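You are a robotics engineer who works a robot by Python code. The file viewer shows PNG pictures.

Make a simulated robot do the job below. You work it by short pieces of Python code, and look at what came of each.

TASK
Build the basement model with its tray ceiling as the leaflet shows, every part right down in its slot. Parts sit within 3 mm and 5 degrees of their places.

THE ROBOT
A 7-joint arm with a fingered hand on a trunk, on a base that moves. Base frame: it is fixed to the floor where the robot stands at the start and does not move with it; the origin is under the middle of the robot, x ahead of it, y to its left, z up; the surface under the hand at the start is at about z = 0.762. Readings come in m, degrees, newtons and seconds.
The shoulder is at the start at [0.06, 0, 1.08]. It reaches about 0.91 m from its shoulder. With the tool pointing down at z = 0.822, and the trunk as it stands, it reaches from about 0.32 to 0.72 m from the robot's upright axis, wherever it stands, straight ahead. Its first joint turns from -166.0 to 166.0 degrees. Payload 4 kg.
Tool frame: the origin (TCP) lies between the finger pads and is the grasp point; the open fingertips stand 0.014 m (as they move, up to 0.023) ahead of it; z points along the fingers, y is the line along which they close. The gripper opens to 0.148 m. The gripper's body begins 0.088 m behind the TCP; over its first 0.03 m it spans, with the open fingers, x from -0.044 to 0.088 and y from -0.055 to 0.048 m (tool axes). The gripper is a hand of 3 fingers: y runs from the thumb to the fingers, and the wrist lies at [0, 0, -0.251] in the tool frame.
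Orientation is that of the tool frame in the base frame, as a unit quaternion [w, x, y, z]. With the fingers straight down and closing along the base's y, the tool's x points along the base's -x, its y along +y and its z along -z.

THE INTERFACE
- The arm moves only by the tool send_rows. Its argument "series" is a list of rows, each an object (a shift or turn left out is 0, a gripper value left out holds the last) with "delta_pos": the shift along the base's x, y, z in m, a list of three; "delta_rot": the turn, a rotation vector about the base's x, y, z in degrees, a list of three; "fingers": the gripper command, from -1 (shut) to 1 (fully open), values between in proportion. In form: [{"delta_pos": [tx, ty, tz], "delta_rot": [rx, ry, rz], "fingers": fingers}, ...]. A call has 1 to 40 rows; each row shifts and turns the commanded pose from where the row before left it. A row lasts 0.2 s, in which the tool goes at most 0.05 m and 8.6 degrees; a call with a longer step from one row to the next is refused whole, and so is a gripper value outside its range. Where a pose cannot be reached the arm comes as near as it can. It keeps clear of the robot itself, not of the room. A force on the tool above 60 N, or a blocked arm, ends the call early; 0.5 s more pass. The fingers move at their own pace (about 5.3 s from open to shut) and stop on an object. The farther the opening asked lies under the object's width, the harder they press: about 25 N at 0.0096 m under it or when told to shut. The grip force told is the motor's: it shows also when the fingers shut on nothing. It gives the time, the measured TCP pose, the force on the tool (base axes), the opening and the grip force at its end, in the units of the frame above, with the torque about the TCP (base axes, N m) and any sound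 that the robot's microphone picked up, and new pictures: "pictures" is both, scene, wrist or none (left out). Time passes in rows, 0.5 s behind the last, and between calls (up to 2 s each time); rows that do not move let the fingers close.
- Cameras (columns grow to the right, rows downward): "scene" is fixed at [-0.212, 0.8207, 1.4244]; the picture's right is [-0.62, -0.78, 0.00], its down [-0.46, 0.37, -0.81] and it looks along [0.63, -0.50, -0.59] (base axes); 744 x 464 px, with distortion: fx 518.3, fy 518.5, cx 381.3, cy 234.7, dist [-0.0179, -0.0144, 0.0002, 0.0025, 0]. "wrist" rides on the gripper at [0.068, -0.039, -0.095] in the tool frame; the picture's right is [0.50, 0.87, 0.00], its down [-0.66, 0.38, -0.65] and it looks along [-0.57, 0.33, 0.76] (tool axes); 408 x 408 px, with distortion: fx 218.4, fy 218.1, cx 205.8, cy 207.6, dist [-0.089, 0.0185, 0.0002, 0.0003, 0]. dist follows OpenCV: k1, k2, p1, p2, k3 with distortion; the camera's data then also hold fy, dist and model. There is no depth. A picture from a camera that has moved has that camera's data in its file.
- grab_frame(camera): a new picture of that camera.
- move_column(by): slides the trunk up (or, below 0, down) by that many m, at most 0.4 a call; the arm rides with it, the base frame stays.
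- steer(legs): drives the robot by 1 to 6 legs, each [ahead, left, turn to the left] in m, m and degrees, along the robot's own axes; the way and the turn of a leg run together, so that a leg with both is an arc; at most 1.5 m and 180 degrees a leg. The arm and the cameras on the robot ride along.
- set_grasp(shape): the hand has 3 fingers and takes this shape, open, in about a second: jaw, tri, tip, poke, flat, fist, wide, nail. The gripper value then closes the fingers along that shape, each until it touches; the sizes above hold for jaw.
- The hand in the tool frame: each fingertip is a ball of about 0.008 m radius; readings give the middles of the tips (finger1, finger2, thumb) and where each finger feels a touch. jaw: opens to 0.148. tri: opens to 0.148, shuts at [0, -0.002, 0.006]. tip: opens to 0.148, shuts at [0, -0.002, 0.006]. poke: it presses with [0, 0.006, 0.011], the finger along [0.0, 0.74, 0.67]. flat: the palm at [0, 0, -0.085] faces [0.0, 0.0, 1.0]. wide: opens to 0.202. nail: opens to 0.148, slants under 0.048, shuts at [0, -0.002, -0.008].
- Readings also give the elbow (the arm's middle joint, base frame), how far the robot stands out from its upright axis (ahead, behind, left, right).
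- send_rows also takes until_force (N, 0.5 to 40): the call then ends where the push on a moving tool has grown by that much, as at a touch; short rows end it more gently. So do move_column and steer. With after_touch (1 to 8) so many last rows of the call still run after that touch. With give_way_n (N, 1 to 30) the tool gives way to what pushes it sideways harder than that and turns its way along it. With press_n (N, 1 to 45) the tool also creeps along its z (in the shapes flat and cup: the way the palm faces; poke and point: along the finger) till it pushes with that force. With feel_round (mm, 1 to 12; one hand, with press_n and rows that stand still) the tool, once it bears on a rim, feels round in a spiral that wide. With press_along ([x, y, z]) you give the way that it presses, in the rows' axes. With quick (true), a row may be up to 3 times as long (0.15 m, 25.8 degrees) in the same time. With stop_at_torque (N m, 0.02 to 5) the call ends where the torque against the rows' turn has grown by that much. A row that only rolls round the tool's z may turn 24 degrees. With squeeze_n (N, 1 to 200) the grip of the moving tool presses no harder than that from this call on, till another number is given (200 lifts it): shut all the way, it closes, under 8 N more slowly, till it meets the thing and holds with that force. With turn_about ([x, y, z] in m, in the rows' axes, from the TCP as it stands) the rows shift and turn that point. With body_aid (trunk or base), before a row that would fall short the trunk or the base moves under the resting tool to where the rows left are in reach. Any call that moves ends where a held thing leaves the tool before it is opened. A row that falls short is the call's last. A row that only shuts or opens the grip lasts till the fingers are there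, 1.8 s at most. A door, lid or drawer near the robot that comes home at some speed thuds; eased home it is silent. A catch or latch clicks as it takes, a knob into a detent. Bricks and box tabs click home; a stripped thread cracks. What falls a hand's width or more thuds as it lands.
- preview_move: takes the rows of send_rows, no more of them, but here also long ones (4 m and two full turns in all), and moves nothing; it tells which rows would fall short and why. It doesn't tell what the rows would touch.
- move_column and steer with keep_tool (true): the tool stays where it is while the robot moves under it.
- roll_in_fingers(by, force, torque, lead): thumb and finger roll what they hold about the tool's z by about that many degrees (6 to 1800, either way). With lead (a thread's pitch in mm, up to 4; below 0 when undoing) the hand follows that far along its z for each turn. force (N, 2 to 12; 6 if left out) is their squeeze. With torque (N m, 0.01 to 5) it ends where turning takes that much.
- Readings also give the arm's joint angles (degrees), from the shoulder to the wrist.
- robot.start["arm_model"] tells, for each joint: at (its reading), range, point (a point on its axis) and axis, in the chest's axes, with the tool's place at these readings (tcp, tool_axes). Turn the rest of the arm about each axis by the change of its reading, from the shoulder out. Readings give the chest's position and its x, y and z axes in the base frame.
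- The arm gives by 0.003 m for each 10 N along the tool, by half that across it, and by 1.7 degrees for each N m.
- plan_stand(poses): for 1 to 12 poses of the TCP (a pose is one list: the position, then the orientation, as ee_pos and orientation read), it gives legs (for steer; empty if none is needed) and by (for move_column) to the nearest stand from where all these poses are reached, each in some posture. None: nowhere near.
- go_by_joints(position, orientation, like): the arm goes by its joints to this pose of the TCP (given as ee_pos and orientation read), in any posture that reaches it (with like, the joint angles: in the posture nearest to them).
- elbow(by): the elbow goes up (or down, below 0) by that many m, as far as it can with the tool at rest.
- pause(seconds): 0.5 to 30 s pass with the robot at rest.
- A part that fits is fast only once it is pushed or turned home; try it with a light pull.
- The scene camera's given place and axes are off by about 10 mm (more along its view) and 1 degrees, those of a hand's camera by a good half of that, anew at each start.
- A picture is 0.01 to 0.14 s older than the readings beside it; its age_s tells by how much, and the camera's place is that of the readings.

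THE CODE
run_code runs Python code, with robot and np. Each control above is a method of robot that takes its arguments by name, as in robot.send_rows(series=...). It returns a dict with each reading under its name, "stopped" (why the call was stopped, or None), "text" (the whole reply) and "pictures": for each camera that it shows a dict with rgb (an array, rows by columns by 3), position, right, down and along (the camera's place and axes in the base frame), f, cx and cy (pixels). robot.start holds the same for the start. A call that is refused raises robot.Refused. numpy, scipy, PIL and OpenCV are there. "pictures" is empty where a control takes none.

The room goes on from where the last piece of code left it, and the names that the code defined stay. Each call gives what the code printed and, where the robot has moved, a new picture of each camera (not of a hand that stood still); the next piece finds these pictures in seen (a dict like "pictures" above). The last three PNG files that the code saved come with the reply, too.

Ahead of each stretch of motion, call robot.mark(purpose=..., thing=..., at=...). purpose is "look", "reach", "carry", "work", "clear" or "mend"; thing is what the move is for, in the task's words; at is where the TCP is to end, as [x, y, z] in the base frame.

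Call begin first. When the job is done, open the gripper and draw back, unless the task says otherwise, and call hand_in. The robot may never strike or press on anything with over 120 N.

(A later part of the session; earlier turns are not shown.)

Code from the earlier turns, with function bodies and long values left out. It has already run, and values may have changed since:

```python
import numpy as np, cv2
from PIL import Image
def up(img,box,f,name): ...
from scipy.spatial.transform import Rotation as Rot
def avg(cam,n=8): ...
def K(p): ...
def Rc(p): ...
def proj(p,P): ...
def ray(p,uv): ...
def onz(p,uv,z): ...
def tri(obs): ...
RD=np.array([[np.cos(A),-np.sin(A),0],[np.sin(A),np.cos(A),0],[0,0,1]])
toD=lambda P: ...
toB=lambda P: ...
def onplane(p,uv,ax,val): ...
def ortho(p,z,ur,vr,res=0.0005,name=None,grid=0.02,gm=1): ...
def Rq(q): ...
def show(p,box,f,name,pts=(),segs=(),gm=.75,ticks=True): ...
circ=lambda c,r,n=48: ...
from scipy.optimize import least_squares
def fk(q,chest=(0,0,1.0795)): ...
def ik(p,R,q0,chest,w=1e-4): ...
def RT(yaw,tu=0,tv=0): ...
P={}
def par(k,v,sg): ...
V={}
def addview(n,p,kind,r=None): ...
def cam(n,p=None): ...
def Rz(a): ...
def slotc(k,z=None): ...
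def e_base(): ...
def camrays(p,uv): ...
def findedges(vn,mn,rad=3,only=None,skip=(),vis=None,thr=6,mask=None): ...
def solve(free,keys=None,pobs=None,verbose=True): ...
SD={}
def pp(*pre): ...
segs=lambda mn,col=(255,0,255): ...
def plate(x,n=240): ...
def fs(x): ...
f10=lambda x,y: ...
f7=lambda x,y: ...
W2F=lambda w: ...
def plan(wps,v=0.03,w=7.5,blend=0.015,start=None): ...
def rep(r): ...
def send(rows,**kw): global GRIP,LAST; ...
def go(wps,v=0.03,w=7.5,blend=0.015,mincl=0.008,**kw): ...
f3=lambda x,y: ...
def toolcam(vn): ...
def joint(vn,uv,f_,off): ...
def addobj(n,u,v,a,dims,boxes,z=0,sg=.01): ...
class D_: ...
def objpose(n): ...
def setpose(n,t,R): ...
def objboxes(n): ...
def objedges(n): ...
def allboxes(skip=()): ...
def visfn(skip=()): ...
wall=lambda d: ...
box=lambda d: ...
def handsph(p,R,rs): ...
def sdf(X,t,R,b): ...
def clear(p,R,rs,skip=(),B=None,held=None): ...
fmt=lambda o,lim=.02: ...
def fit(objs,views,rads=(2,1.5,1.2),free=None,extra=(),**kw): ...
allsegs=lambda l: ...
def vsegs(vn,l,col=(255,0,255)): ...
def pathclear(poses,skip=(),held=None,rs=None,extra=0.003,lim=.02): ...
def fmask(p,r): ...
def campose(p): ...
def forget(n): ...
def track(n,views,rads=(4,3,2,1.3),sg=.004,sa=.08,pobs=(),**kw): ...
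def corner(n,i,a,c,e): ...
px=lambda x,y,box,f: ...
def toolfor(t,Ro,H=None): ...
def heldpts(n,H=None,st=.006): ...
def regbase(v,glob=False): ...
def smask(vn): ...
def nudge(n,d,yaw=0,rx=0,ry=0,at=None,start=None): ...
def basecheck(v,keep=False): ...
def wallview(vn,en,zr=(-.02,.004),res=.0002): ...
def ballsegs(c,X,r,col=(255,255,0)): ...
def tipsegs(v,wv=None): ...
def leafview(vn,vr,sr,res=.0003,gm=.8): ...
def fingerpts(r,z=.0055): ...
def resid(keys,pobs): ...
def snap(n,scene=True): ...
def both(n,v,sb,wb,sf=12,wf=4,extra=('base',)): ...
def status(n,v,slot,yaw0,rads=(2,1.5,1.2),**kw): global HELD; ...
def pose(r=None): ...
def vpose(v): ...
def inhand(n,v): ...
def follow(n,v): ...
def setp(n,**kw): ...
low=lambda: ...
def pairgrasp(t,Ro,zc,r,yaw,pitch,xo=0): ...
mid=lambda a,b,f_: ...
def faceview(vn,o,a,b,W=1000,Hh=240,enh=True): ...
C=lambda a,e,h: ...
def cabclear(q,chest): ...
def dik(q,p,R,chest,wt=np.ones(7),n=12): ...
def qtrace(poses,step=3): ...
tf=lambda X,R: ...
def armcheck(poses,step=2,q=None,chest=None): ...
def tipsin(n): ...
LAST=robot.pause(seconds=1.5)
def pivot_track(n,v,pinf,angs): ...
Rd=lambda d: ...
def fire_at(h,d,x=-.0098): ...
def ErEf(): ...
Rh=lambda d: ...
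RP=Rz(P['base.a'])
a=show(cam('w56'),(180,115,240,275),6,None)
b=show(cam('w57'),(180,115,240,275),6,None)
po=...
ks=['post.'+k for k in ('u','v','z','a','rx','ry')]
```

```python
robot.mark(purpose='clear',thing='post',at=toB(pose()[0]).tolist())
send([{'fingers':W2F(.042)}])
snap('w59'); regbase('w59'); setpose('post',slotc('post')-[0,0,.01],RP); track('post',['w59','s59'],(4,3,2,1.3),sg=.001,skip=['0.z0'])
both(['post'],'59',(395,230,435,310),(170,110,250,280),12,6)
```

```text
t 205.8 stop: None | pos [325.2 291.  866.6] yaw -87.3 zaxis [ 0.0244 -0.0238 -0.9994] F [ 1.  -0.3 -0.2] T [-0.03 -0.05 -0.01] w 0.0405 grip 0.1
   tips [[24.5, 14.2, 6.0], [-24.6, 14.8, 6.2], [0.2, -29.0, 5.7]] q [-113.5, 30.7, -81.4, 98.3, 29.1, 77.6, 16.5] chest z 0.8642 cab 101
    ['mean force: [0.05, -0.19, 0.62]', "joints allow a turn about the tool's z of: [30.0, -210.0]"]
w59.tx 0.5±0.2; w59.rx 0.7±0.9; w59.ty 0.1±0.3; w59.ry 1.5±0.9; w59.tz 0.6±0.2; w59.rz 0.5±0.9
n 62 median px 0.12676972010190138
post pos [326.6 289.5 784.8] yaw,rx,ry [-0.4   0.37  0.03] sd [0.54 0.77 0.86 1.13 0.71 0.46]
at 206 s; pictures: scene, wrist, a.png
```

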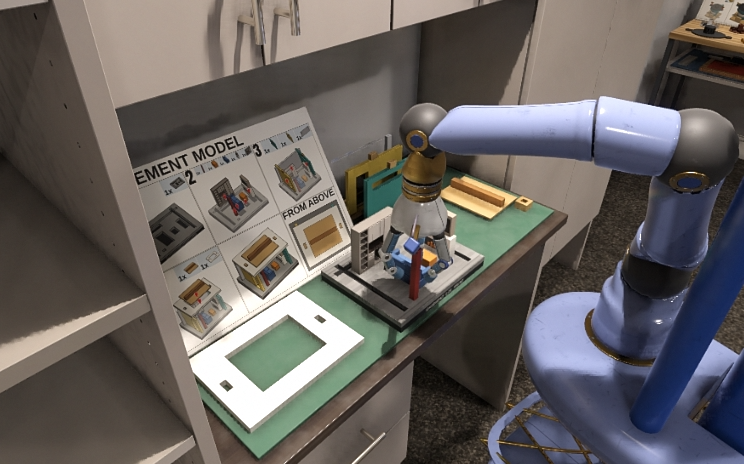

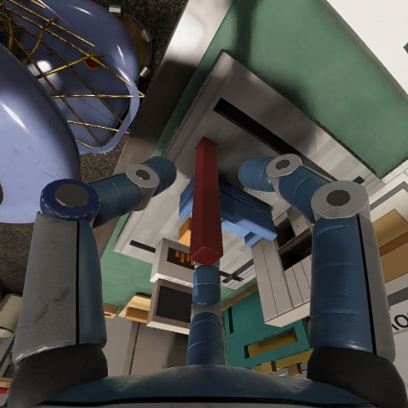

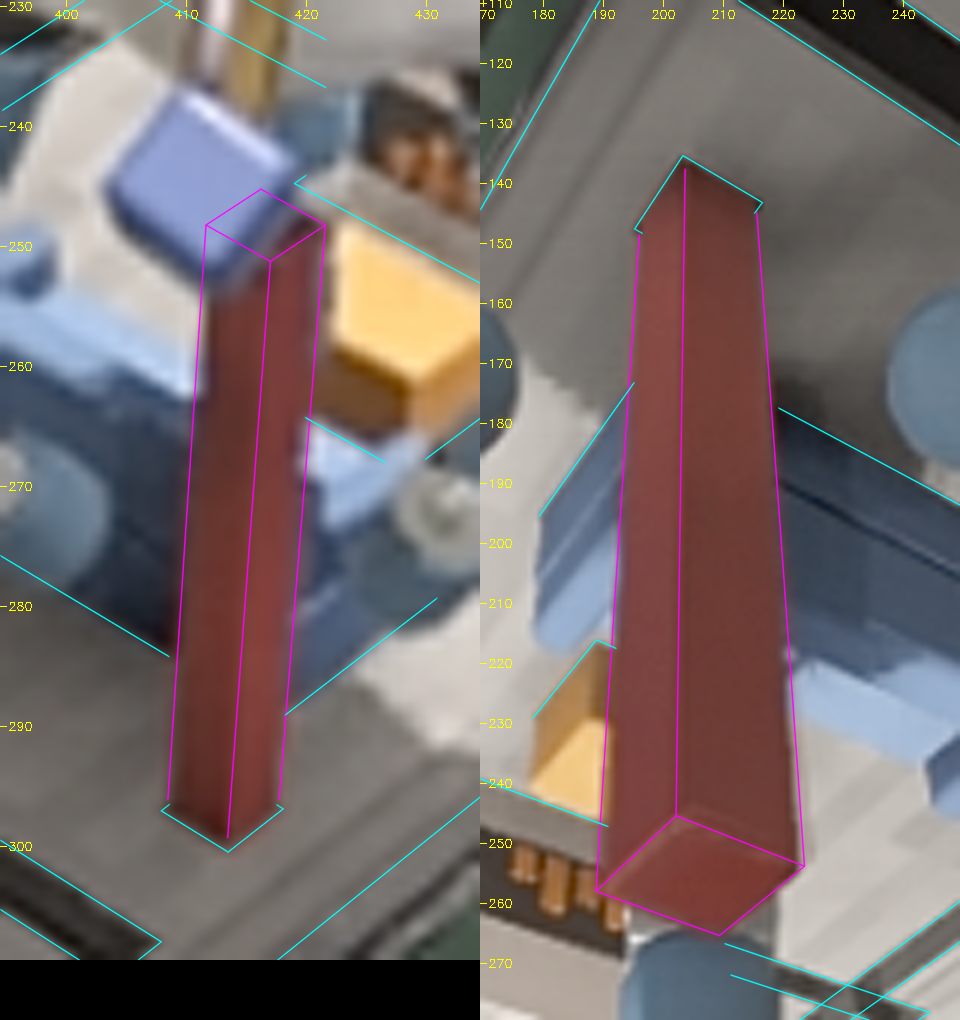

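```python
setpose('post',slotc('post')-[0,0,.01],RP)
def plategrasp(t,Ro,y,z,tilt,side=-90,yo=-.004):
    "pinch on the x faces; thumb on the -x side for side=-90"
    R=Ro@RT(side,tilt); return t+Ro@[0,y,z]-R@[0,yo,.0055],R
t,Ro=objpose('gray'); ch=np.array(LAST['chest position']); sh=toD(fk(np.array(LAST['joint angles']),ch)[2][1]); print(sh)
RB=Rz(P['base.a'])
for tilt in (8,11,14,17):
    for dep in (.012,.016,.02):
        p,R=plategrasp(t,Ro,-.036,.119-dep,tilt); w_=p-R[:,2]*.251
        p2,R2=plategrasp(slotc('B')-[0,0,.01],RB,-.036,.119-dep,tilt)
        print(tilt,dep,np.round(p,3),'reach %.3f %.3f'%(np.linalg.norm(w_-sh),np.linalg.norm(w_+[0,0,.02]-sh)),fmt(clear(p,R,.026,skip=('gray',)),.02),'| place',fmt(clear(p2,R2,.026,skip=('gray',)),.02))
print(objboxes('room'))
```

```text
[ 0.0304 -0.0045  0.8644]
8 0.012 [0.673 0.056 0.885] reach 0.667 0.676 yel:th -0.9 room:body 17.2 | place fire:th 10.6
8 0.016 [0.673 0.056 0.881] reach 0.666 0.674 yel:th -2.8 room:body 17.2 | place fire:th 10.3
8 0.02 [0.673 0.056 0.877] reach 0.664 0.672 yel:th -5.7 room:body 17.2 | place fire:th 10.1
11 0.012 [0.673 0.056 0.885] reach 0.654 0.663 yel:th -2.8 | place fire:th 10.5
11 0.016 [0.673 0.056 0.881] reach 0.653 0.661 yel:th -5.4 | place fire:th 10.1
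11 0.02 [0.673 0.056 0.877] reach 0.651 0.659 yel:th -7.7 | place fire:th 10.0
14 0.012 [0.672 0.056 0.885] reach 0.641 0.650 yel:th -4.5 | place fire:th 10.4
14 0.016 [0.672 0.056 0.881] reach 0.640 0.648 yel:th -8.0 | place fire:th 10.1
14 0.02 [0.672 0.056 0.877] reach 0.638 0.646 yel:th -8.7 | place fire:th 10.0
17 0.012 [0.672 0.056 0.885] reach 0.628 0.637 yel:th -7.2 | place fire:th 10.2
17 0.016 [0.672 0.056 0.881] reach 0.626 0.635 yel:th -9.6 | place fire:th 10.1
17 0.02 [0.672 0.056 0.877] reach 0.625 0.633 yel:th -11.0 | place fire:th 10.1
[[ 0.726  0.9   -0.3    0.9   -0.1    1.   ]
 [ 0.43   0.9   -0.3   -0.194 -0.1    1.   ]
 [ 0.43   0.9   -0.3    0.9    0.444  1.   ]
 [ 0.26   0.9   -0.3    0.9   -0.1    0.   ]
 [ 0.26   0.9    0.69   0.9   -0.1    1.   ]]
at 206 s; pictures: none, as the robot has not moved
```

```python
def handover(v,box,f):
    c=cam('s'+v); im=show(c,box,f,None,gm=.7); p,R=vpose('w'+v); rs=[np.hypot(*x[:2]) for x in V['w'+v]['r']['fingertips']]
    X,r,lab=handsph(p,R,rs)
    for x,rr in zip(X,r):
        q=(proj(c,toB(x))[0]-box[:2]+.5)*f; d=(toB(x)-c['position'])@np.array(c['along']); cv2.circle(im,(int(q[0]),int(q[1])),int(rr/d*c['f']*f),(255,0,255),1,cv2.LINE_AA)
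    return im
Image.fromarray(np.hstack([handover('54',(495,90,575,180),10),handover('55',(495,105,575,195),10)])).save('a.png')
def plategrasp(t,Ro,y,z,tilt,inpl=0,side=-90,yo=-.005):
    R=Ro@Rot.from_euler('y',-tilt,degrees=True).as_matrix()@Rot.from_euler('x',inpl,degrees=True).as_matrix()@RT(side); return t+Ro@[0,y,z]-R@[0,yo,.0055],R
for tilt,inpl in ((8,18),(10,18),(12,18),(14,18)):
    for dep in (.013,.016):
        p,R=plategrasp(t,Ro,-.033,.119-dep,tilt,inpl); w_=p-R[:,2]*.251
        p2,R2=plategrasp(slotc('B')-[0,0,.01],RB,-.033,.119-dep,tilt,inpl)
        print(tilt,dep,np.round(p,3),np.round(w_,3),'reach %.3f %.3f'%(np.linalg.norm(w_-sh),np.linalg.norm(w_+[0,0,.02]-sh)),fmt(clear(p,R,.022),.02),'| shut',fmt(clear(p,R,.013,skip=('gray',)),.02),'| place',fmt(clear(p2,R2,.026,skip=('gray',)),.02))
```

```text
8 0.013 [0.674 0.057 0.883] [ 0.642 -0.021  1.12 ] reach 0.663 0.671 gray:f1 0.9 yel:th 1.2 room:body 13.5 | shut yel:th 6.5 room:body 13.5 | place fire:th 7.9
8 0.016 [0.674 0.057 0.88 ] [ 0.642 -0.021  1.117] reach 0.662 0.670 yel:th -0.7 gray:f1 0.9 room:body 13.5 | shut yel:th 4.5 room:body 13.5 | place fire:th 7.9
10 0.013 [0.674 0.057 0.884] [ 0.634 -0.021  1.119] reach 0.655 0.663 yel:th -0.4 gray:f1 0.6 room:body 16.5 | shut yel:th 4.9 room:body 16.5 | place fire:th 7.9
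10 0.016 [0.674 0.057 0.881] [ 0.634 -0.021  1.116] reach 0.654 0.662 yel:th -2.1 gray:f1 0.6 room:body 16.5 | shut yel:th 2.9 room:body 16.5 | place fire:th 7.9
12 0.013 [0.674 0.057 0.884] [ 0.625 -0.021  1.117] reach 0.647 0.655 yel:th -1.8 gray:f1 0.3 room:f2 19.3 | shut yel:th 3.4 room:body 19.5 | place fire:th 7.9
12 0.016 [0.674 0.057 0.881] [ 0.625 -0.021  1.114] reach 0.645 0.653 yel:th -3.4 gray:f1 0.3 room:f2 19.3 | shut yel:th 1.4 room:body 19.5 | place fire:th 7.9
14 0.013 [0.673 0.057 0.884] [ 0.617 -0.022  1.115] reach 0.638 0.646 yel:th -3.2 gray:f1 -0.0 | shut yel:th 1.8 | place fire:th 7.9
14 0.016 [0.673 0.057 0.881] [ 0.617 -0.022  1.112] reach 0.637 0.645 yel:th -5.3 gray:f1 -0.0 | shut yel:th -0.3 | place fire:th 7.9
at 206 s; pictures: a.png
```

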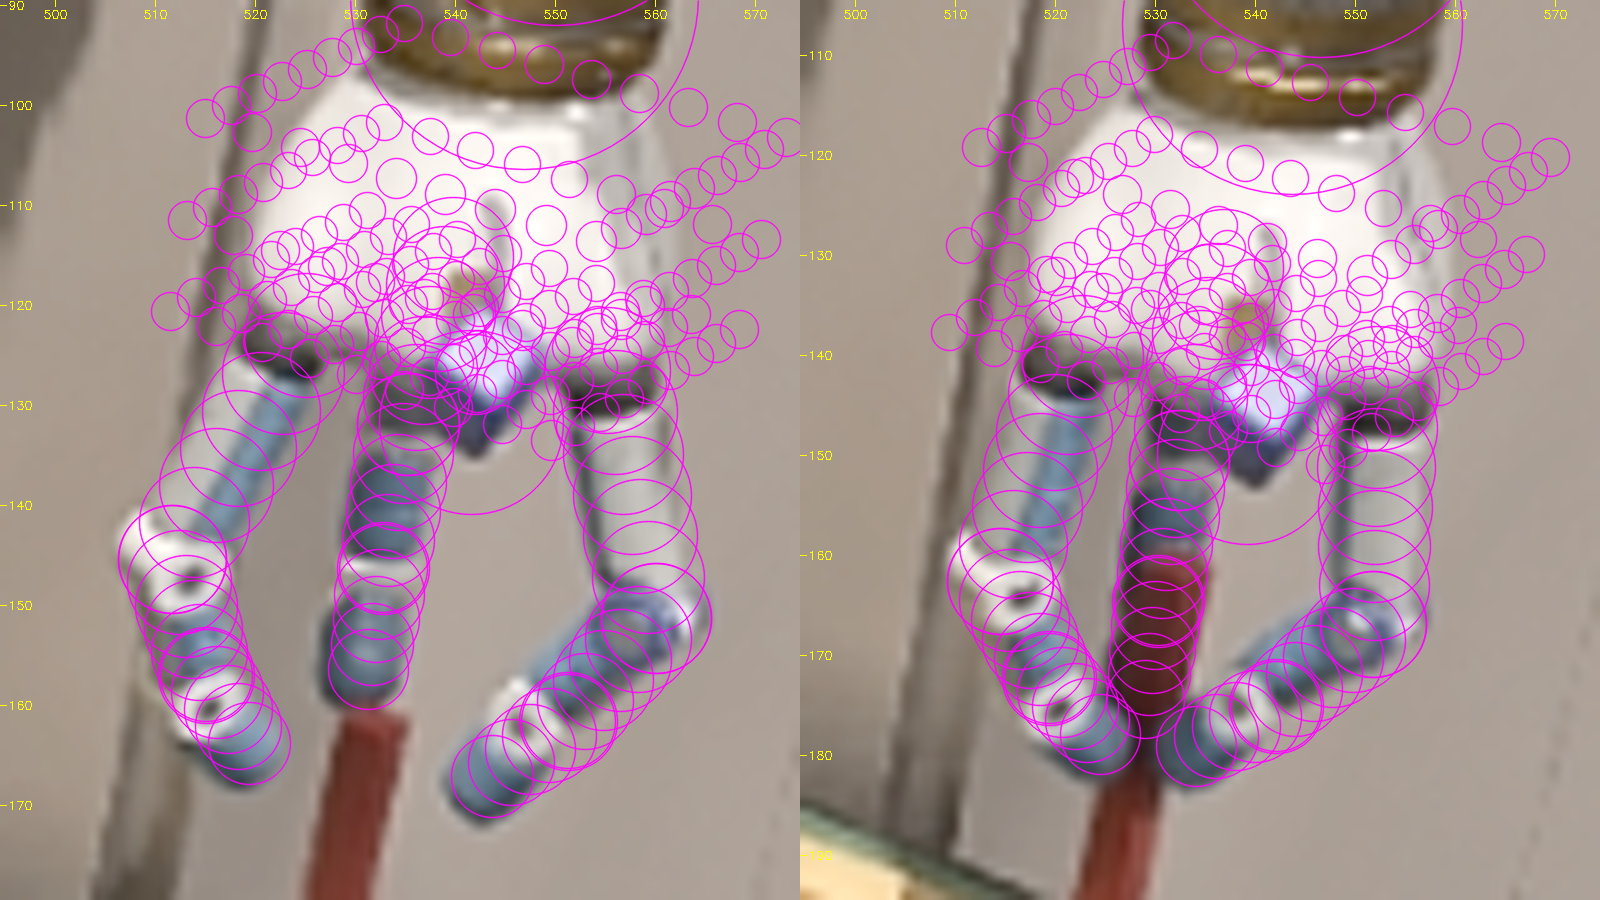

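```python
def swivel(p,R,ch,q0s=None):
    out=[]
    for q3 in (-60,-30,0,30,60):
        def f(q):
            a,Ra,_,_=fk(q,ch); return np.r_[a-toB(p),.3*Rot.from_matrix(Ra@(RD@R).T).as_rotvec(),1e-3*(q[2]-q3)]
        r=least_squares(f,q0s if q0s is not None else [10,50,q3,40,0,80,-150]); out.append('%d:q4 %d q6 %d q7 %d%s'%(q3,r.x[3],r.x[5],r.x[6],'' if np.linalg.norm(r.fun)<1e-4 else '!'))
    return ' | '.join(out)
for tilt,inpl in ((13,0),(16,0),(13,15),(13,-10)):
    for dep,y in ((.018,-.04),(.018,-.048)):
        p,R=plategrasp(t,Ro,y,.119-dep,tilt,inpl,90); w_=p-R[:,2]*.251
        p2,R2=plategrasp(slotc('B')-[0,0,.01],RB,y,.119-dep,tilt,inpl,90)
        print(tilt,inpl,dep,y,np.round(p,3),np.round(w_,3),'reach %.3f %.3f'%(np.linalg.norm(w_-sh),np.linalg.norm(w_+[0,0,.02]-sh)),fmt(clear(p,R,.027),.02),'| shut',fmt(clear(p,R,.013,skip=('gray',)),.02),'| place',fmt(clear(p2,R2,.013,skip=('gray',)),.02),fmt(clear(p2,R2,.026,skip=('gray',)),.02))
    print('     ',swivel(p,R,ch)); print('     ',swivel(p2,R2,ch))
```

```text
13 0 0.018 -0.04 [0.664 0.051 0.877] [0.607 0.051 1.121] reach 0.634 0.642 yel:f2 -1.8 gray:f2 3.9 room:th 5.8 | shut yel:f2 2.0 room:th 14.4 | place fire:f2 -5.7 fire:f2 -11.1
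13 0 0.018 -0.048 [0.664 0.043 0.877] [0.608 0.043 1.121] reach 0.634 0.642 yel:f2 -1.8 gray:f2 3.9 room:th 5.6 | shut yel:f2 2.5 room:th 14.3 | place fire:f2 -0.4 fire:f2 -6.9
      -60:q4 47 q6 84 q7 -194 | -30:q4 47 q6 78 q7 -185 | 0:q4 47 q6 76 q7 -176 | 30:q4 47 q6 78 q7 -166 | 60:q4 47 q6 84 q7 -158
      -60:q4 94 q6 63 q7 -168 | -30:q4 94 q6 62 q7 -158 | 0:q4 94 q6 62 q7 -152 | 30:q4 94 q6 63 q7 -146 | 60:q4 94 q6 66 q7 -136
16 0 0.018 -0.04 [0.664 0.051 0.876] [0.594 0.05  1.118] reach 0.621 0.629 yel:f2 -4.8 gray:f1 3.7 room:th 8.8 | shut yel:f2 -0.3 room:th 17.1 | place fire:f2 -6.6 fire:f2 -11.6
16 0 0.018 -0.048 [0.664 0.043 0.876] [0.595 0.042 1.118] reach 0.620 0.629 yel:f2 -4.7 gray:f1 3.7 room:th 8.7 | shut yel:f2 0.2 room:th 17.0 | place fire:f2 -1.3 fire:f2 -8.2
      -60:q4 54 q6 78 q7 -196 | -30:q4 54 q6 72 q7 -186 | 0:q4 54 q6 70 q7 -175 | 30:q4 54 q6 72 q7 -165 | 60:q4 54 q6 79 q7 -155
      -60:q4 97 q6 58 q7 -165 | -30:q4 97 q6 58 q7 -155 | 0:q4 97 q6 58 q7 -150 | 30:q4 97 q6 59 q7 -144 | 60:q4 97 q6 62 q7 -136
13 15 0.018 -0.04 [0.664 0.05  0.877] [ 0.61  -0.016  1.113] reach 0.631 0.639 yel:f2 1.3 gray:f1 2.6 room:th 5.2 | shut yel:f1 5.4 room:th 13.9 | place fire:f2 -0.1 fire:f2 -7.6 tv:f1 19.4
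13 15 0.018 -0.048 [0.664 0.042 0.877] [ 0.611 -0.024  1.113] reach 0.631 0.640 gray:f1 2.6 room:th 5.1 yel:f2 5.1 | shut yel:f1 7.4 room:th 13.7 | place fire:f2 6.6 fire:f2 -0.9
      -60:q4 48 q6 89 q7 -202 | -30:q4 48 q6 80 q7 -195 | 0:q4 48 q6 76 q7 -186 | 30:q4 48 q6 75 q7 -176 | 60:q4 48 q6 79 q7 -166
      -60:q4 100 q6 59 q7 -183 | -30:q4 100 q6 56 q7 -175 | 0:q4 100 q6 55 q7 -170 | 30:q4 100 q6 54 q7 -166 | 60:q4 100 q6 54 q7 -157
13 -10 0.018 -0.04 [0.664 0.052 0.877] [0.608 0.095 1.118] reach 0.638 0.646 yel:f2 -2.1 gray:f2 3.0 room:th 5.7 | shut yel:f2 2.8 room:th 14.4 | place fire:f2 -9.6 fire:f2 -15.4
13 -10 0.018 -0.048 [0.664 0.044 0.877] [0.608 0.087 1.118] reach 0.637 0.645 yel:f2 -2.1 gray:f2 3.0 room:th 5.6 | shut yel:f2 2.8 room:th 14.2 | place fire:f2 -5.3 fire:f2 -12.0
      -60:q4 45 q6 83 q7 -188 | -30:q4 45 q6 78 q7 -178 | 0:q4 45 q6 78 q7 -169 | 30:q4 45 q6 82 q7 -161 | 60:q4 -20 q6 104 q7 -184
      -60:q4 90 q6 68 q7 -161 | -30:q4 90 q6 154 q7 -122 | 0:q4 90 q6 69 q7 -143 | 30:q4 90 q6 71 q7 -136 | 60:q4 90 q6 77 q7 -127
at 206 s; pictures: none, as the robot has not moved
```

```python
def qsim(poses,q,ch,step=4):
    q=np.array(q,float); m=9
    for i,(p,R,_) in enumerate(poses):
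        q,e=dik(q,toB(p),RD@R,ch,n=4); c=cabclear(q,ch); m=min(m,c)
        if step and (i%step==step-1 or i==len(poses)-1): print(i,np.round(q),'%.1f'%(e*1e3),'elbow',np.round(toD(fk(q,ch)[2][3]),2),'wrist',np.round(p-R[:,2]*.251,3),'cab %.0f'%(c*1e3))
    print('min cab %.0f'%(m*1e3)); return q
t,Ro=objpose('gray'); pg,Rg=plategrasp(t,Ro,-.033,.119-.015,9,18)
Hs=(Rg.T@(t-pg),Rg.T@Ro)
def wallat(eu,ev,psi,z,H=None,L=.1144):
    Rw=Rz(np.radians(-psi)); return toolfor(np.array([eu,ev,z])-Rw@[0,L,0],Rw,H)
ch2=ch+[0,0,.06]; p0,R0=pose(); p1=p0+[0,0,.06]
wps=[([.40,.2,.93],RT(-90,20,12),.036),([.55,.06,.925],RT(-90,22,18),.03),(pg+[0,0,.036],RT(-90,14,18),.03),(pg+[0,0,.015],Rg,.03),(pg,Rg,.03)]
rows,poses=plan(wps,v=.02,start=(p1,R0),blend=.008); pathclear(poses[:-2],lim=.03); q=qsim(poses,LAST['joint angles'],ch2)
def graypath(H): return [wallat(.675,.15,8,.802,H),wallat(.695,.08,28,.809,H),wallat(.69,.012,48,.81,H),wallat(.64,-.024,55,.81,H),wallat(.545,-.024,52,.81,H),wallat(.513,.03,35,.81,H),wallat(.50,.16,12,.808,H),wallat(.488,.28,0,.806,H),toolfor(slotc('B')+[.003,0,.009],RB,H)]
wps=[(pg+[0,0,.022],Rg)]+graypath(Hs)
rows,poses=plan(wps,v=.016,w=5,start=(pg,Rg),blend=.008); pathclear(poses,skip=('gray',),held=heldpts('gray',Hs),rs=.013,lim=.03); q=qsim(poses,q,ch2,3)
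```

```text
clear: gray:f2@24 5.0 yel:th@22 7.4 teal:th@19 9.3 post:th@1 14.2 tv:th@9 17.2 room:f2@24 18.6
3 [-122.   23.  -93.  109.   28.   61.   11.] 0.0 elbow [0.01 0.13 1.23] wrist [0.316 0.22  1.174] cab 58
7 [-129.   15. -106.  118.   29.   46.    1.] 0.0 elbow [0.02 0.08 1.25] wrist [0.328 0.134 1.159] cab 61
11 [-92.  10. -78. 113.  30.  45.  -9.] 0.0 elbow [0.07 0.05 1.26] wrist [0.381 0.073 1.154] cab 36
15 [-64.  20. -66. 105.  47.  54. -29.] 0.0 elbow [0.13 0.08 1.24] wrist [0.434 0.011 1.148] cab 19
19 [-46.  33. -58.  87.  55.  67. -32.] 0.0 elbow [0.21 0.09 1.2 ] wrist [ 0.511 -0.017  1.147] cab 3
23 [-29.  50. -52.  55.  59.  82. -21.] 0.0 elbow [0.29 0.07 1.12] wrist [ 0.607 -0.02   1.148] cab 22
26 [-24.  57. -50.  45.  60.  87. -20.] 0.0 elbow [0.32 0.05 1.09] wrist [ 0.638 -0.021  1.117] cab 53
min cab 2
clear: rails:held@0 -1.7 room:held@0 6.3 tray:held@32 6.9 fire:held@46 8.0 yel:th@0 9.0 plate:held@46 9.0 teal:held@23 19.0 hold:held@26 20.8 leaf:held@38 27.8
2 [-23.  55. -50.  44.  59.  89. -17.] 0.0 elbow [0.32 0.04 1.1 ] wrist [ 0.632 -0.032  1.141] cab 37
5 [-24.  51. -53.  53.  58.  86. -17.] 0.0 elbow [0.3  0.04 1.12] wrist [ 0.608 -0.071  1.148] cab 24
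8 [-28.  46. -58.  66.  57.  81. -11.] 0.0 elbow [0.28 0.05 1.14] wrist [ 0.57  -0.097  1.153] cab 11
11 [-34.  41. -65.  78.  55.  74.  -4.] 0.0 elbow [0.26 0.07 1.17] wrist [ 0.527 -0.111  1.155] cab 3
14 [-41.  37. -71.  89.  53.  69.   2.] 0.0 elbow [0.23 0.08 1.19] wrist [ 0.483 -0.118  1.156] cab 4
17 [-48.  32. -78.  99.  50.  65.   2.] 0.0 elbow [0.2  0.09 1.21] wrist [ 0.436 -0.126  1.156] cab 13
20 [-57.  26. -85. 108.  46.  62.  -1.] 0.0 elbow [0.16 0.08 1.23] wrist [ 0.39  -0.132  1.156] cab 30
23 [-68.  21. -97. 115.  42.  60.  -5.] 0.0 elbow [0.12 0.08 1.24] wrist [ 0.348 -0.137  1.156] cab 53
26 [-67.  16. -92. 114.  39.  61. -14.] 0.0 elbow [0.11 0.06 1.25] wrist [ 0.355 -0.136  1.156] cab 50
29 [-65.  17. -85. 112.  39.  63. -18.] 0.0 elbow [0.11 0.06 1.25] wrist [ 0.379 -0.107  1.155] cab 36
32 [-63.  19. -77. 108.  42.  65. -23.] 0.0 elbow [0.13 0.07 1.24] wrist [ 0.406 -0.073  1.154] cab 24
35 [-63.  21. -73. 105.  43.  67. -24.] 0.0 elbow [0.13 0.08 1.23] wrist [ 0.427 -0.034  1.153] cab 17
38 [-65.  23. -70. 103.  44.  68. -23.] 0.0 elbow [0.14 0.1  1.23] wrist [0.44  0.009 1.153] cab 14
41 [-67.  26. -67.  99.  46.  69. -22.] 0.0 elbow [0.14 0.11 1.22] wrist [0.453 0.052 1.152] cab 12
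44 [-73.  26. -67.  99.  46.  67. -17.] 0.0 elbow [0.13 0.13 1.22] wrist [0.446 0.098 1.15 ] cab 16
46 [-75.  26. -66.  99.  46.  66. -15.] 0.0 elbow [0.12 0.13 1.22] wrist [0.442 0.117 1.15 ] cab 18
min cab 2
at 206 s; pictures: none, as the robot has not moved
```

```python
t,Ro=objpose('gray'); pg,Rg=plategrasp(t,Ro,-.033,.119-.014,13,18); pg=pg+[.003,0,0]
Hs=(Rg.T@(t+[.003,0,0]-pg),Rg.T@Ro)
wps=[(p0+[0,0,.062],R0,.042),([.40,.2,.93],RT(-90,20,12),.036),([.55,.06,.925],RT(-90,22,18),.03),(pg+[-.003,0,.038],RT(-90,18,18),.03),(pg+[-.003,0,.012],Rg,.03),(pg,Rg,.024)]
rows,poses=plan(wps,v=.02,blend=.008); pathclear(poses[:-3],lim=.03); q=qsim(poses,LAST['joint angles'],ch); print(robot.preview_move(series=rows)['text'])
print([ (r_,fmt(clear(pg,Rg,r_),.02)) for r_ in (.023,.02,.013)])
Rl_=Rot.from_euler('y',-2,degrees=True).as_matrix()@Rg
print(robot.preview_move(series=plan(wps+[(pg+[-.003,0,.022],Rl_)],v=.03,blend=0)[0])['text'])
wps=[(pg+[-.003,0,.022],Rg)]+graypath(Hs)
rows,poses=plan(wps,v=.016,w=5,start=(pg,Rg),blend=.008); pathclear(poses,skip=('gray',),held=heldpts('gray',Hs),rs=.013,lim=.03); q=qsim(poses,q,ch,3)
```

```text
clear: yel:th@25 8.7 teal:th@22 9.9 gray:f2@26 12.6 post:f2@0 13.1 tv:th@12 17.2 sofa:f2@0 21.5 room:body@18 24.3
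3 [-114.   28.  -84.   90.   26.   86.   18.] 0.0 elbow [0.02 0.16 1.16] wrist [0.319 0.294 1.177] cab 54
7 [-130.   20. -103.  104.   24.   67.   12.] 0.0 elbow [0.   0.11 1.18] wrist [0.316 0.199 1.172] cab 60
11 [-132.   14. -113.  109.   25.   56.    3.] 0.0 elbow [0.02 0.07 1.19] wrist [0.34  0.119 1.158] cab 55
15 [-128.   -6. -105.  103.    5.   51.   10.] 0.0 elbow [ 0.08 -0.03  1.2 ] wrist [0.394 0.057 1.153] cab 31
19 [-135.  -20. -113.   94.   -6.   53.   11.] 0.0 elbow [ 0.13 -0.09  1.18] wrist [ 0.448 -0.005  1.147] cab 24
23 [-152.  -34. -123.   73.  -16.   63.   15.] 0.0 elbow [ 0.22 -0.1   1.13] wrist [ 0.53  -0.018  1.147] cab 23
27 [-164.  -51. -125.   43.  -26.   80.   12.] 40.9 elbow [ 0.29 -0.09  1.06] wrist [ 0.613 -0.021  1.134] cab 44
29 [-164.  -55. -121.   41.  -31.   82.   12.] 41.2 elbow [ 0.31 -0.09  1.04] wrist [ 0.624 -0.021  1.115] cab 63
min cab 21
every row is in reach
fingertips at the last pose, as now bent (base frame): [[0.671, 0.177, 0.888], [0.682, 0.13, 0.873], [0.635, 0.147, 0.871]]
[(0.023, 'yel:th -1.6 gray:th 0.4 room:f2 16.6'), (0.02, 'gray:th -2.5 yel:th -0.2 room:f2 17.5'), (0.013, 'gray:th -9.3 yel:th 3.9 room:body 18.0')]
would fall short: row 20 (row 20: joint 1 at its end (1 is at the shoulder); short by 0.004 m and 1.0 degrees; another posture of the arm reaches the last pose; with body_aid the robot looks for a place from which the rows are in reach)
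fingertips at the last pose, as now bent (base frame): [[0.668, 0.176, 0.911], [0.68, 0.13, 0.896], [0.632, 0.147, 0.892]]
clear: rails:held@1 -3.0 room:held@0 6.2 tray:held@32 6.9 yel:th@0 7.9 fire:held@46 8.0 plate:held@46 9.0 teal:held@23 19.0 hold:held@26 20.8 leaf:held@38 27.8
2 [-164.  -55. -115.   39.  -35.   86.   14.] 23.3 elbow [ 0.3  -0.09  1.04] wrist [ 0.615 -0.032  1.139] cab 39
5 [-157.  -51. -115.   49.  -34.   81.   20.] 0.0 elbow [ 0.28 -0.11  1.07] wrist [ 0.591 -0.068  1.146] cab 32
8 [-148.  -44. -115.   62.  -31.   74.   33.] 0.0 elbow [ 0.24 -0.14  1.1 ] wrist [ 0.555 -0.091  1.151] cab 27
11 [-139.  -35. -116.   74.  -29.   67.   46.] 0.0 elbow [ 0.19 -0.14  1.13] wrist [ 0.514 -0.1    1.153] cab 21
14 [-130.  -27. -116.   85.  -25.   61.   55.] 0.0 elbow [ 0.15 -0.13  1.16] wrist [ 0.472 -0.105  1.154] cab 17
17 [-118.  -18. -111.   94.  -17.   57.   53.] 0.0 elbow [ 0.1  -0.11  1.18] wrist [ 0.427 -0.113  1.154] cab 22
20 [-95.  -7. -99. 103.  -2.  54.  39.] 0.0 elbow [ 0.06 -0.06  1.2 ] wrist [ 0.38  -0.119  1.154] cab 36
23 [-59. -12. -63. 110.  -5.  55.  37.] 0.0 elbow [ 0.02 -0.07  1.2 ] wrist [ 0.338 -0.124  1.154] cab 60
26 [-66. -14. -68. 109.  -3.  57.  24.] 0.0 elbow [ 0.02 -0.08  1.19] wrist [ 0.342 -0.126  1.154] cab 58
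29 [-77. -12. -76. 107.   2.  58.  15.] 0.0 elbow [ 0.04 -0.07  1.2 ] wrist [ 0.364 -0.099  1.153] cab 47
32 [-98. -11. -92. 104.   4.  59.  10.] 0.0 elbow [ 0.07 -0.07  1.2 ] wrist [ 0.39  -0.068  1.152] cab 33
35 [-114.  -15.  -99.  101.   -1.   60.   13.] 0.0 elbow [ 0.09 -0.08  1.19] wrist [ 0.41  -0.031  1.151] cab 28
38 [-126.  -18. -102.   98.   -5.   60.   17.] 0.0 elbow [ 0.11 -0.08  1.18] wrist [0.424 0.01  1.151] cab 25
41 [-138.  -21. -106.   95.   -9.   60.   21.] 0.0 elbow [ 0.14 -0.08  1.17] wrist [0.436 0.052 1.15 ] cab 23
44 [-145.  -21. -107.   95.  -10.   59.   27.] 0.0 elbow [ 0.15 -0.07  1.18] wrist [0.429 0.098 1.148] cab 26
46 [-149.  -21. -108.   95.  -11.   59.   29.] 0.0 elbow [ 0.15 -0.06  1.17] wrist [0.425 0.117 1.148] cab 27
min cab 17
at 206 s; pictures: scene, wrist
```

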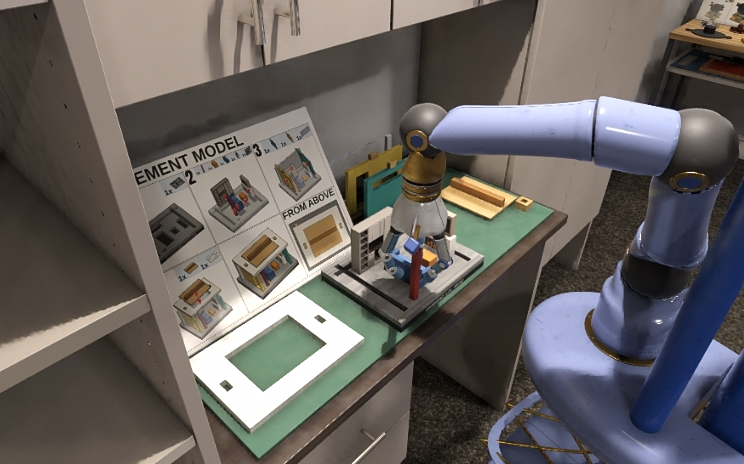

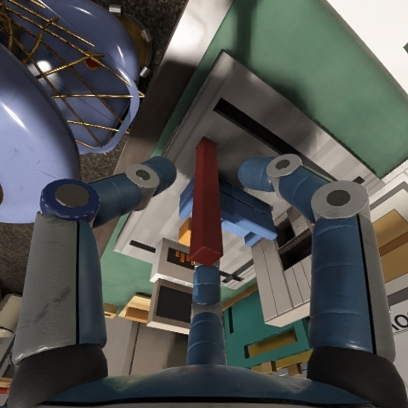

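```python
wps0=[(p0+[0,0,.062],R0,.042),([.44,.25,.927],RT(-90,20,0),.036),([.56,.15,.927],RT(-90,24,5),.03),(pg+[-.01,.012,.040],RT(-90,19,17),.03),(pg+[-.003,0,.028],Rg,.03)]
rows,poses=plan(wps0,v=.02,blend=.008); pathclear(poses,lim=.03); q=qsim(poses,LAST['joint angles'],ch,3); print(robot.preview_move(series=rows)['text'])
print(robot.preview_move(series=rows+plan([(pg,Rg),(pg+[-.003,0,.022],Rg)]+graypath(Hs)[:2],v=.03,blend=0,start=poses[-1][:2])[0])['text'])
q=qsim([(pg,Rg,0)],q,ch)
wps=[(pg+[-.003,0,.022],Rg)]+graypath(Hs)
rows,poses=plan(wps,v=.016,w=5,start=(pg,Rg),blend=.008); q=qsim(poses,q,ch,3)
```

```text
clear: yel:th@23 -3.5 teal:th@21 8.0 post:th@5 8.5 gray:th@26 9.0 fire:th@13 12.3 room:body@15 15.7 sofa:f2@0 21.5
2 [-113.   29.  -83.   92.   27.   84.   18.] 0.0 elbow [0.02 0.17 1.16] wrist [0.319 0.298 1.161] cab 66
5 [-112.   29.  -85.   90.   25.   81.   17.] 0.0 elbow [0.03 0.16 1.16] wrist [0.33  0.283 1.177] cab 46
8 [-109.   30.  -86.   92.   25.   71.   14.] 0.0 elbow [0.03 0.17 1.16] wrist [0.346 0.26  1.168] cab 43
11 [-101.   29.  -84.   92.   27.   64.    8.] 0.0 elbow [0.06 0.16 1.16] wrist [0.376 0.224 1.162] cab 32
14 [-89.  28. -78.  90.  30.  62.   1.] 0.0 elbow [0.09 0.15 1.16] wrist [0.415 0.179 1.159] cab 20
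17 [-76.  29. -72.  86.  36.  62.  -7.] 0.0 elbow [0.13 0.14 1.15] wrist [0.454 0.134 1.156] cab 19
20 [-57.  34. -64.  76.  44.  68. -15.] 0.0 elbow [0.19 0.13 1.14] wrist [0.507 0.078 1.154] cab 18
23 [-39.  41. -56.  61.  53.  78. -18.] 0.0 elbow [0.25 0.09 1.11] wrist [0.563 0.021 1.151] cab 27
26 [-20.  53. -49.  33.  59.  94. -13.] 0.0 elbow [0.31 0.03 1.05] wrist [ 0.621 -0.021  1.143] cab 35
min cab 18
every row is in reach
fingertips at the last pose, as now bent (base frame): [[0.668, 0.176, 0.917], [0.679, 0.13, 0.901], [0.632, 0.147, 0.899]]
every row is in reach
fingertips at the last pose, as now bent (base frame): [[0.65, 0.053, 0.926], [0.638, 0.007, 0.911], [0.604, 0.044, 0.909]]
0 [-23.  53. -50.  40.  59.  90. -17.] 0.0 elbow [0.31 0.04 1.05] wrist [ 0.624 -0.021  1.115] cab 63
min cab 63
2 [-22.  52. -51.  39.  59.  92. -15.] 0.0 elbow [0.31 0.03 1.06] wrist [ 0.615 -0.032  1.139] cab 39
5 [-23.  47. -54.  49.  57.  89. -15.] 0.0 elbow [0.29 0.03 1.08] wrist [ 0.591 -0.068  1.146] cab 32
8 [-28.  42. -59.  62.  54.  82.  -9.] 0.0 elbow [0.26 0.05 1.1 ] wrist [ 0.555 -0.091  1.151] cab 27
11 [-36.  37. -67.  74.  51.  76.  -0.] 0.0 elbow [0.23 0.06 1.13] wrist [ 0.514 -0.1    1.153] cab 22
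14 [-44.  32. -74.  85.  47.  71.   7.] 0.0 elbow [0.2  0.08 1.14] wrist [ 0.472 -0.105  1.154] cab 19
17 [-53.  27. -83.  94.  43.  66.   8.] 0.0 elbow [0.17 0.08 1.16] wrist [ 0.427 -0.113  1.154] cab 22
20 [-67.  21. -94. 103.  37.  63.   6.] 0.0 elbow [0.12 0.08 1.18] wrist [ 0.38  -0.119  1.154] cab 36
23 [ -82.   20. -111.  110.   37.   64.   -0.] 0.0 elbow [0.09 0.09 1.18] wrist [ 0.338 -0.124  1.154] cab 60
26 [ -85.   16. -111.  109.   35.   66.  -10.] 0.0 elbow [0.08 0.06 1.19] wrist [ 0.342 -0.126  1.154] cab 58
29 [ -86.   13. -104.  107.   33.   66.  -12.] 0.0 elbow [0.08 0.05 1.19] wrist [ 0.364 -0.099  1.153] cab 47
32 [-78.  11. -89. 104.  32.  66. -14.] 0.0 elbow [0.09 0.04 1.19] wrist [ 0.39  -0.068  1.152] cab 33
35 [-73.  14. -80. 101.  36.  68. -17.] 0.0 elbow [0.1  0.06 1.19] wrist [ 0.41  -0.031  1.151] cab 27
38 [-73.  17. -76.  98.  38.  69. -17.] 0.0 elbow [0.11 0.08 1.18] wrist [0.424 0.01  1.151] cab 25
41 [-73.  20. -72.  95.  41.  71. -17.] 0.0 elbow [0.12 0.1  1.18] wrist [0.436 0.052 1.15 ] cab 24
44 [-79.  21. -73.  95.  41.  69. -12.] 0.0 elbow [0.1  0.11 1.18] wrist [0.429 0.098 1.148] cab 27
46 [-82.  21. -72.  95.  41.  68. -10.] 0.0 elbow [0.1  0.11 1.17] wrist [0.425 0.117 1.148] cab 28
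min cab 19
at 206 s; pictures: scene, wrist
```

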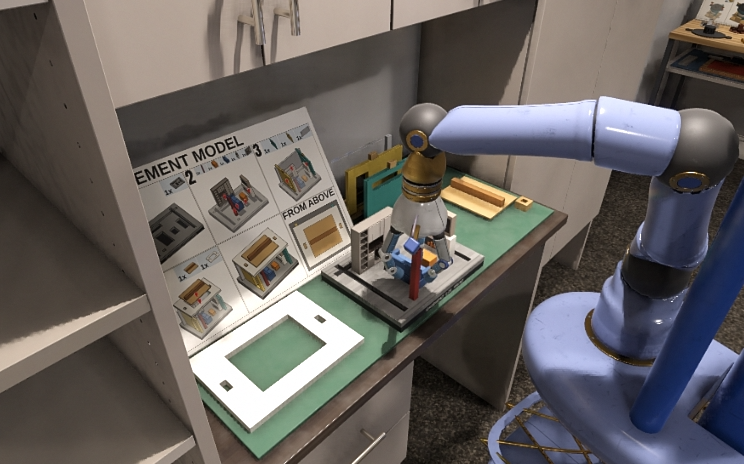

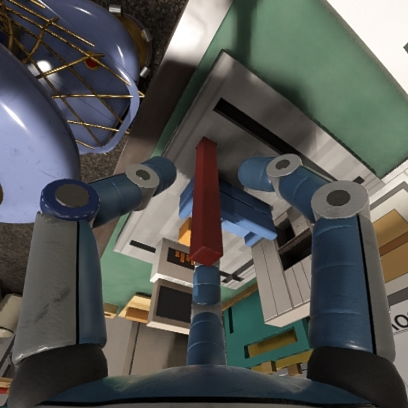

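```python
pg,Rg=plategrasp(t,Ro,-.033,.119-.014,11.5,18); pg=pg+[.003,0,0]
wps0=[(p0+[0,0,.068],R0,.042),([.375,.275,.934],RT(-90,13,0),.038),([.46,.235,.925],RT(-90,24,2),.034),([.56,.155,.923],RT(-90,24,8),.03),([.655,.125,.923],RT(-90,20,17),.03),(pg+[-.004,.005,.036],RT(-90,14,18),.03),(pg+[-.003,0,.028],Rg,.03)]
rows,poses=plan(wps0,v=.02,blend=.008); pathclear(poses,lim=.03); q=qsim(poses,LAST['joint angles'],ch,3); print(robot.preview_move(series=rows)['text'])
```

```text
clear: yel:th@24 3.4 teal:th@18 7.9 gray:f2@27 8.7 fire:th@13 9.0 post:th@6 12.5 room:f2@27 17.8 sofa:f2@0 21.6
2 [-113.   29.  -83.   92.   27.   84.   18.] 0.0 elbow [0.02 0.17 1.16] wrist [0.319 0.298 1.161] cab 65
5 [-115.   28.  -87.   91.   25.   80.   19.] 0.0 elbow [0.02 0.16 1.16] wrist [0.318 0.283 1.182] cab 50
8 [-113.   28.  -89.   94.   25.   68.   15.] 0.0 elbow [0.02 0.16 1.16] wrist [0.335 0.254 1.169] cab 49
11 [-106.   27.  -86.   96.   26.   59.    9.] 0.0 elbow [0.04 0.16 1.16] wrist [0.362 0.222 1.154] cab 47
14 [-91.  26. -78.  93.  30.  58.   1.] 0.0 elbow [0.08 0.14 1.16] wrist [0.408 0.174 1.152] cab 27
17 [-74.  28. -70.  87.  37.  60.  -8.] 0.0 elbow [0.13 0.14 1.16] wrist [0.455 0.125 1.15 ] cab 23
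20 [-55.  35. -61.  74.  48.  69. -14.] 0.0 elbow [0.2  0.12 1.13] wrist [0.519 0.084 1.15 ] cab 23
23 [-37.  44. -54.  55.  55.  80. -14.] 0.0 elbow [0.26 0.09 1.09] wrist [0.579 0.04  1.149] cab 30
26 [-21.  53. -50.  34.  59.  93. -11.] 0.0 elbow [0.31 0.03 1.05] wrist [ 0.618 -0.016  1.148] cab 31
27 [-17.  56. -48.  26.  60.  97. -10.] 0.0 elbow [0.32 0.01 1.03] wrist [ 0.627 -0.021  1.145] cab 34
min cab 21
every row is in reach
fingertips at the last pose, as now bent (base frame): [[0.668, 0.177, 0.916], [0.679, 0.13, 0.9], [0.632, 0.147, 0.9]]
at 206 s; pictures: scene, wrist
```

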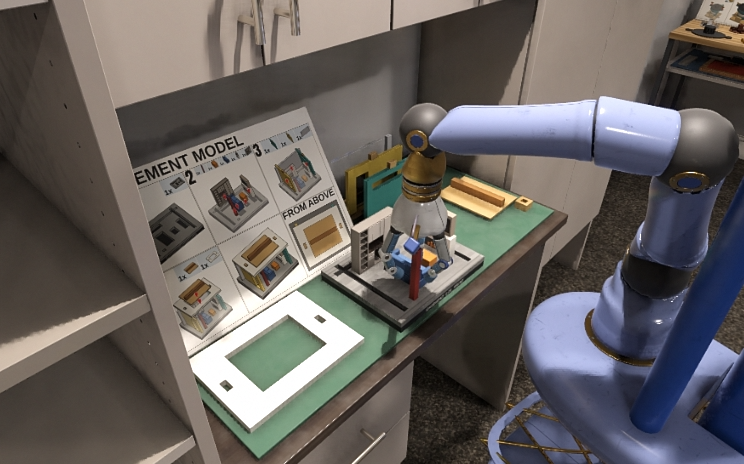

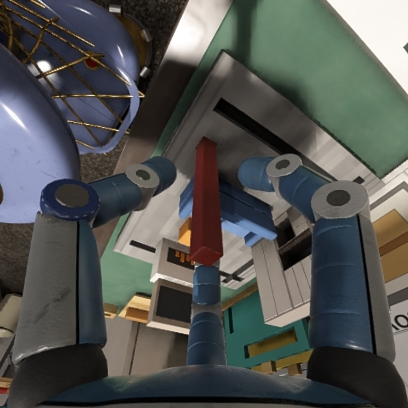

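```python
wps0=[(p0+[0,0,.068],R0,.042),([.375,.275,.934],RT(-90,13,0),.038),([.46,.235,.928],RT(-90,24,4),.034),([.56,.157,.926],RT(-90,24,11),.03),([.672,.13,.927],RT(-90,19,18),.03),(pg+[-.003,.005,.040],RT(-90,14,18),.03),(pg+[-.003,0,.028],RT(-90+.9,12.5,18),.03)]
rows,poses=plan(wps0,v=.02,blend=.008); c_=pathclear(poses,lim=.03); assert c_>.006
robot.mark(purpose='reach',thing='grey back wall',at=toB(pg).tolist())
go(wps0,v=.02,blend=.008)
snap('w60')
both(['gray','post'],'60',(320,100,450,310),(0,0,408,408),5,2.5,extra=('yel','teal'))
```

```text
clear: gray:f2@28 8.4 teal:th@18 11.1 fire:th@13 12.0 post:th@6 12.5 yel:th@26 12.7 room:body@26 19.9 sofa:f2@0 21.6
rows 29 cabinet mm [93 65 48 51 47 47 35 25 22 20 21 25 25 24 34] min 20 ik err 0.0 q [-21.  53. -50.  34.  60.  94. -11.]
t 207.9 stop: None | pos [368.3 276.2 934.6] yaw -89.7 zaxis [ 0.1877  0.0001 -0.9822] F [-0.5  0.8 -0.7] T [ 0.03 -0.02  0.  ] w 0.0378 grip 0.1
   tips [[22.8, 12.7, 6.0], [-23.0, 13.9, 6.6], [0.1, -27.4, 6.2]] q [-115.6, 29.3, -89.6, 91.6, 26.2, 78.0, 17.2] chest z 0.8637 cab 51
    ["out of reach, approached as far as the arm can: row 7 (row 7: the arm would meet the robot's body; short by 0.009 m and 2.0 degrees)", "joints allow a turn about the tool's z of: [30.0, 0.0]"]
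at 208 s; pictures: scene, wrist, a.png
```

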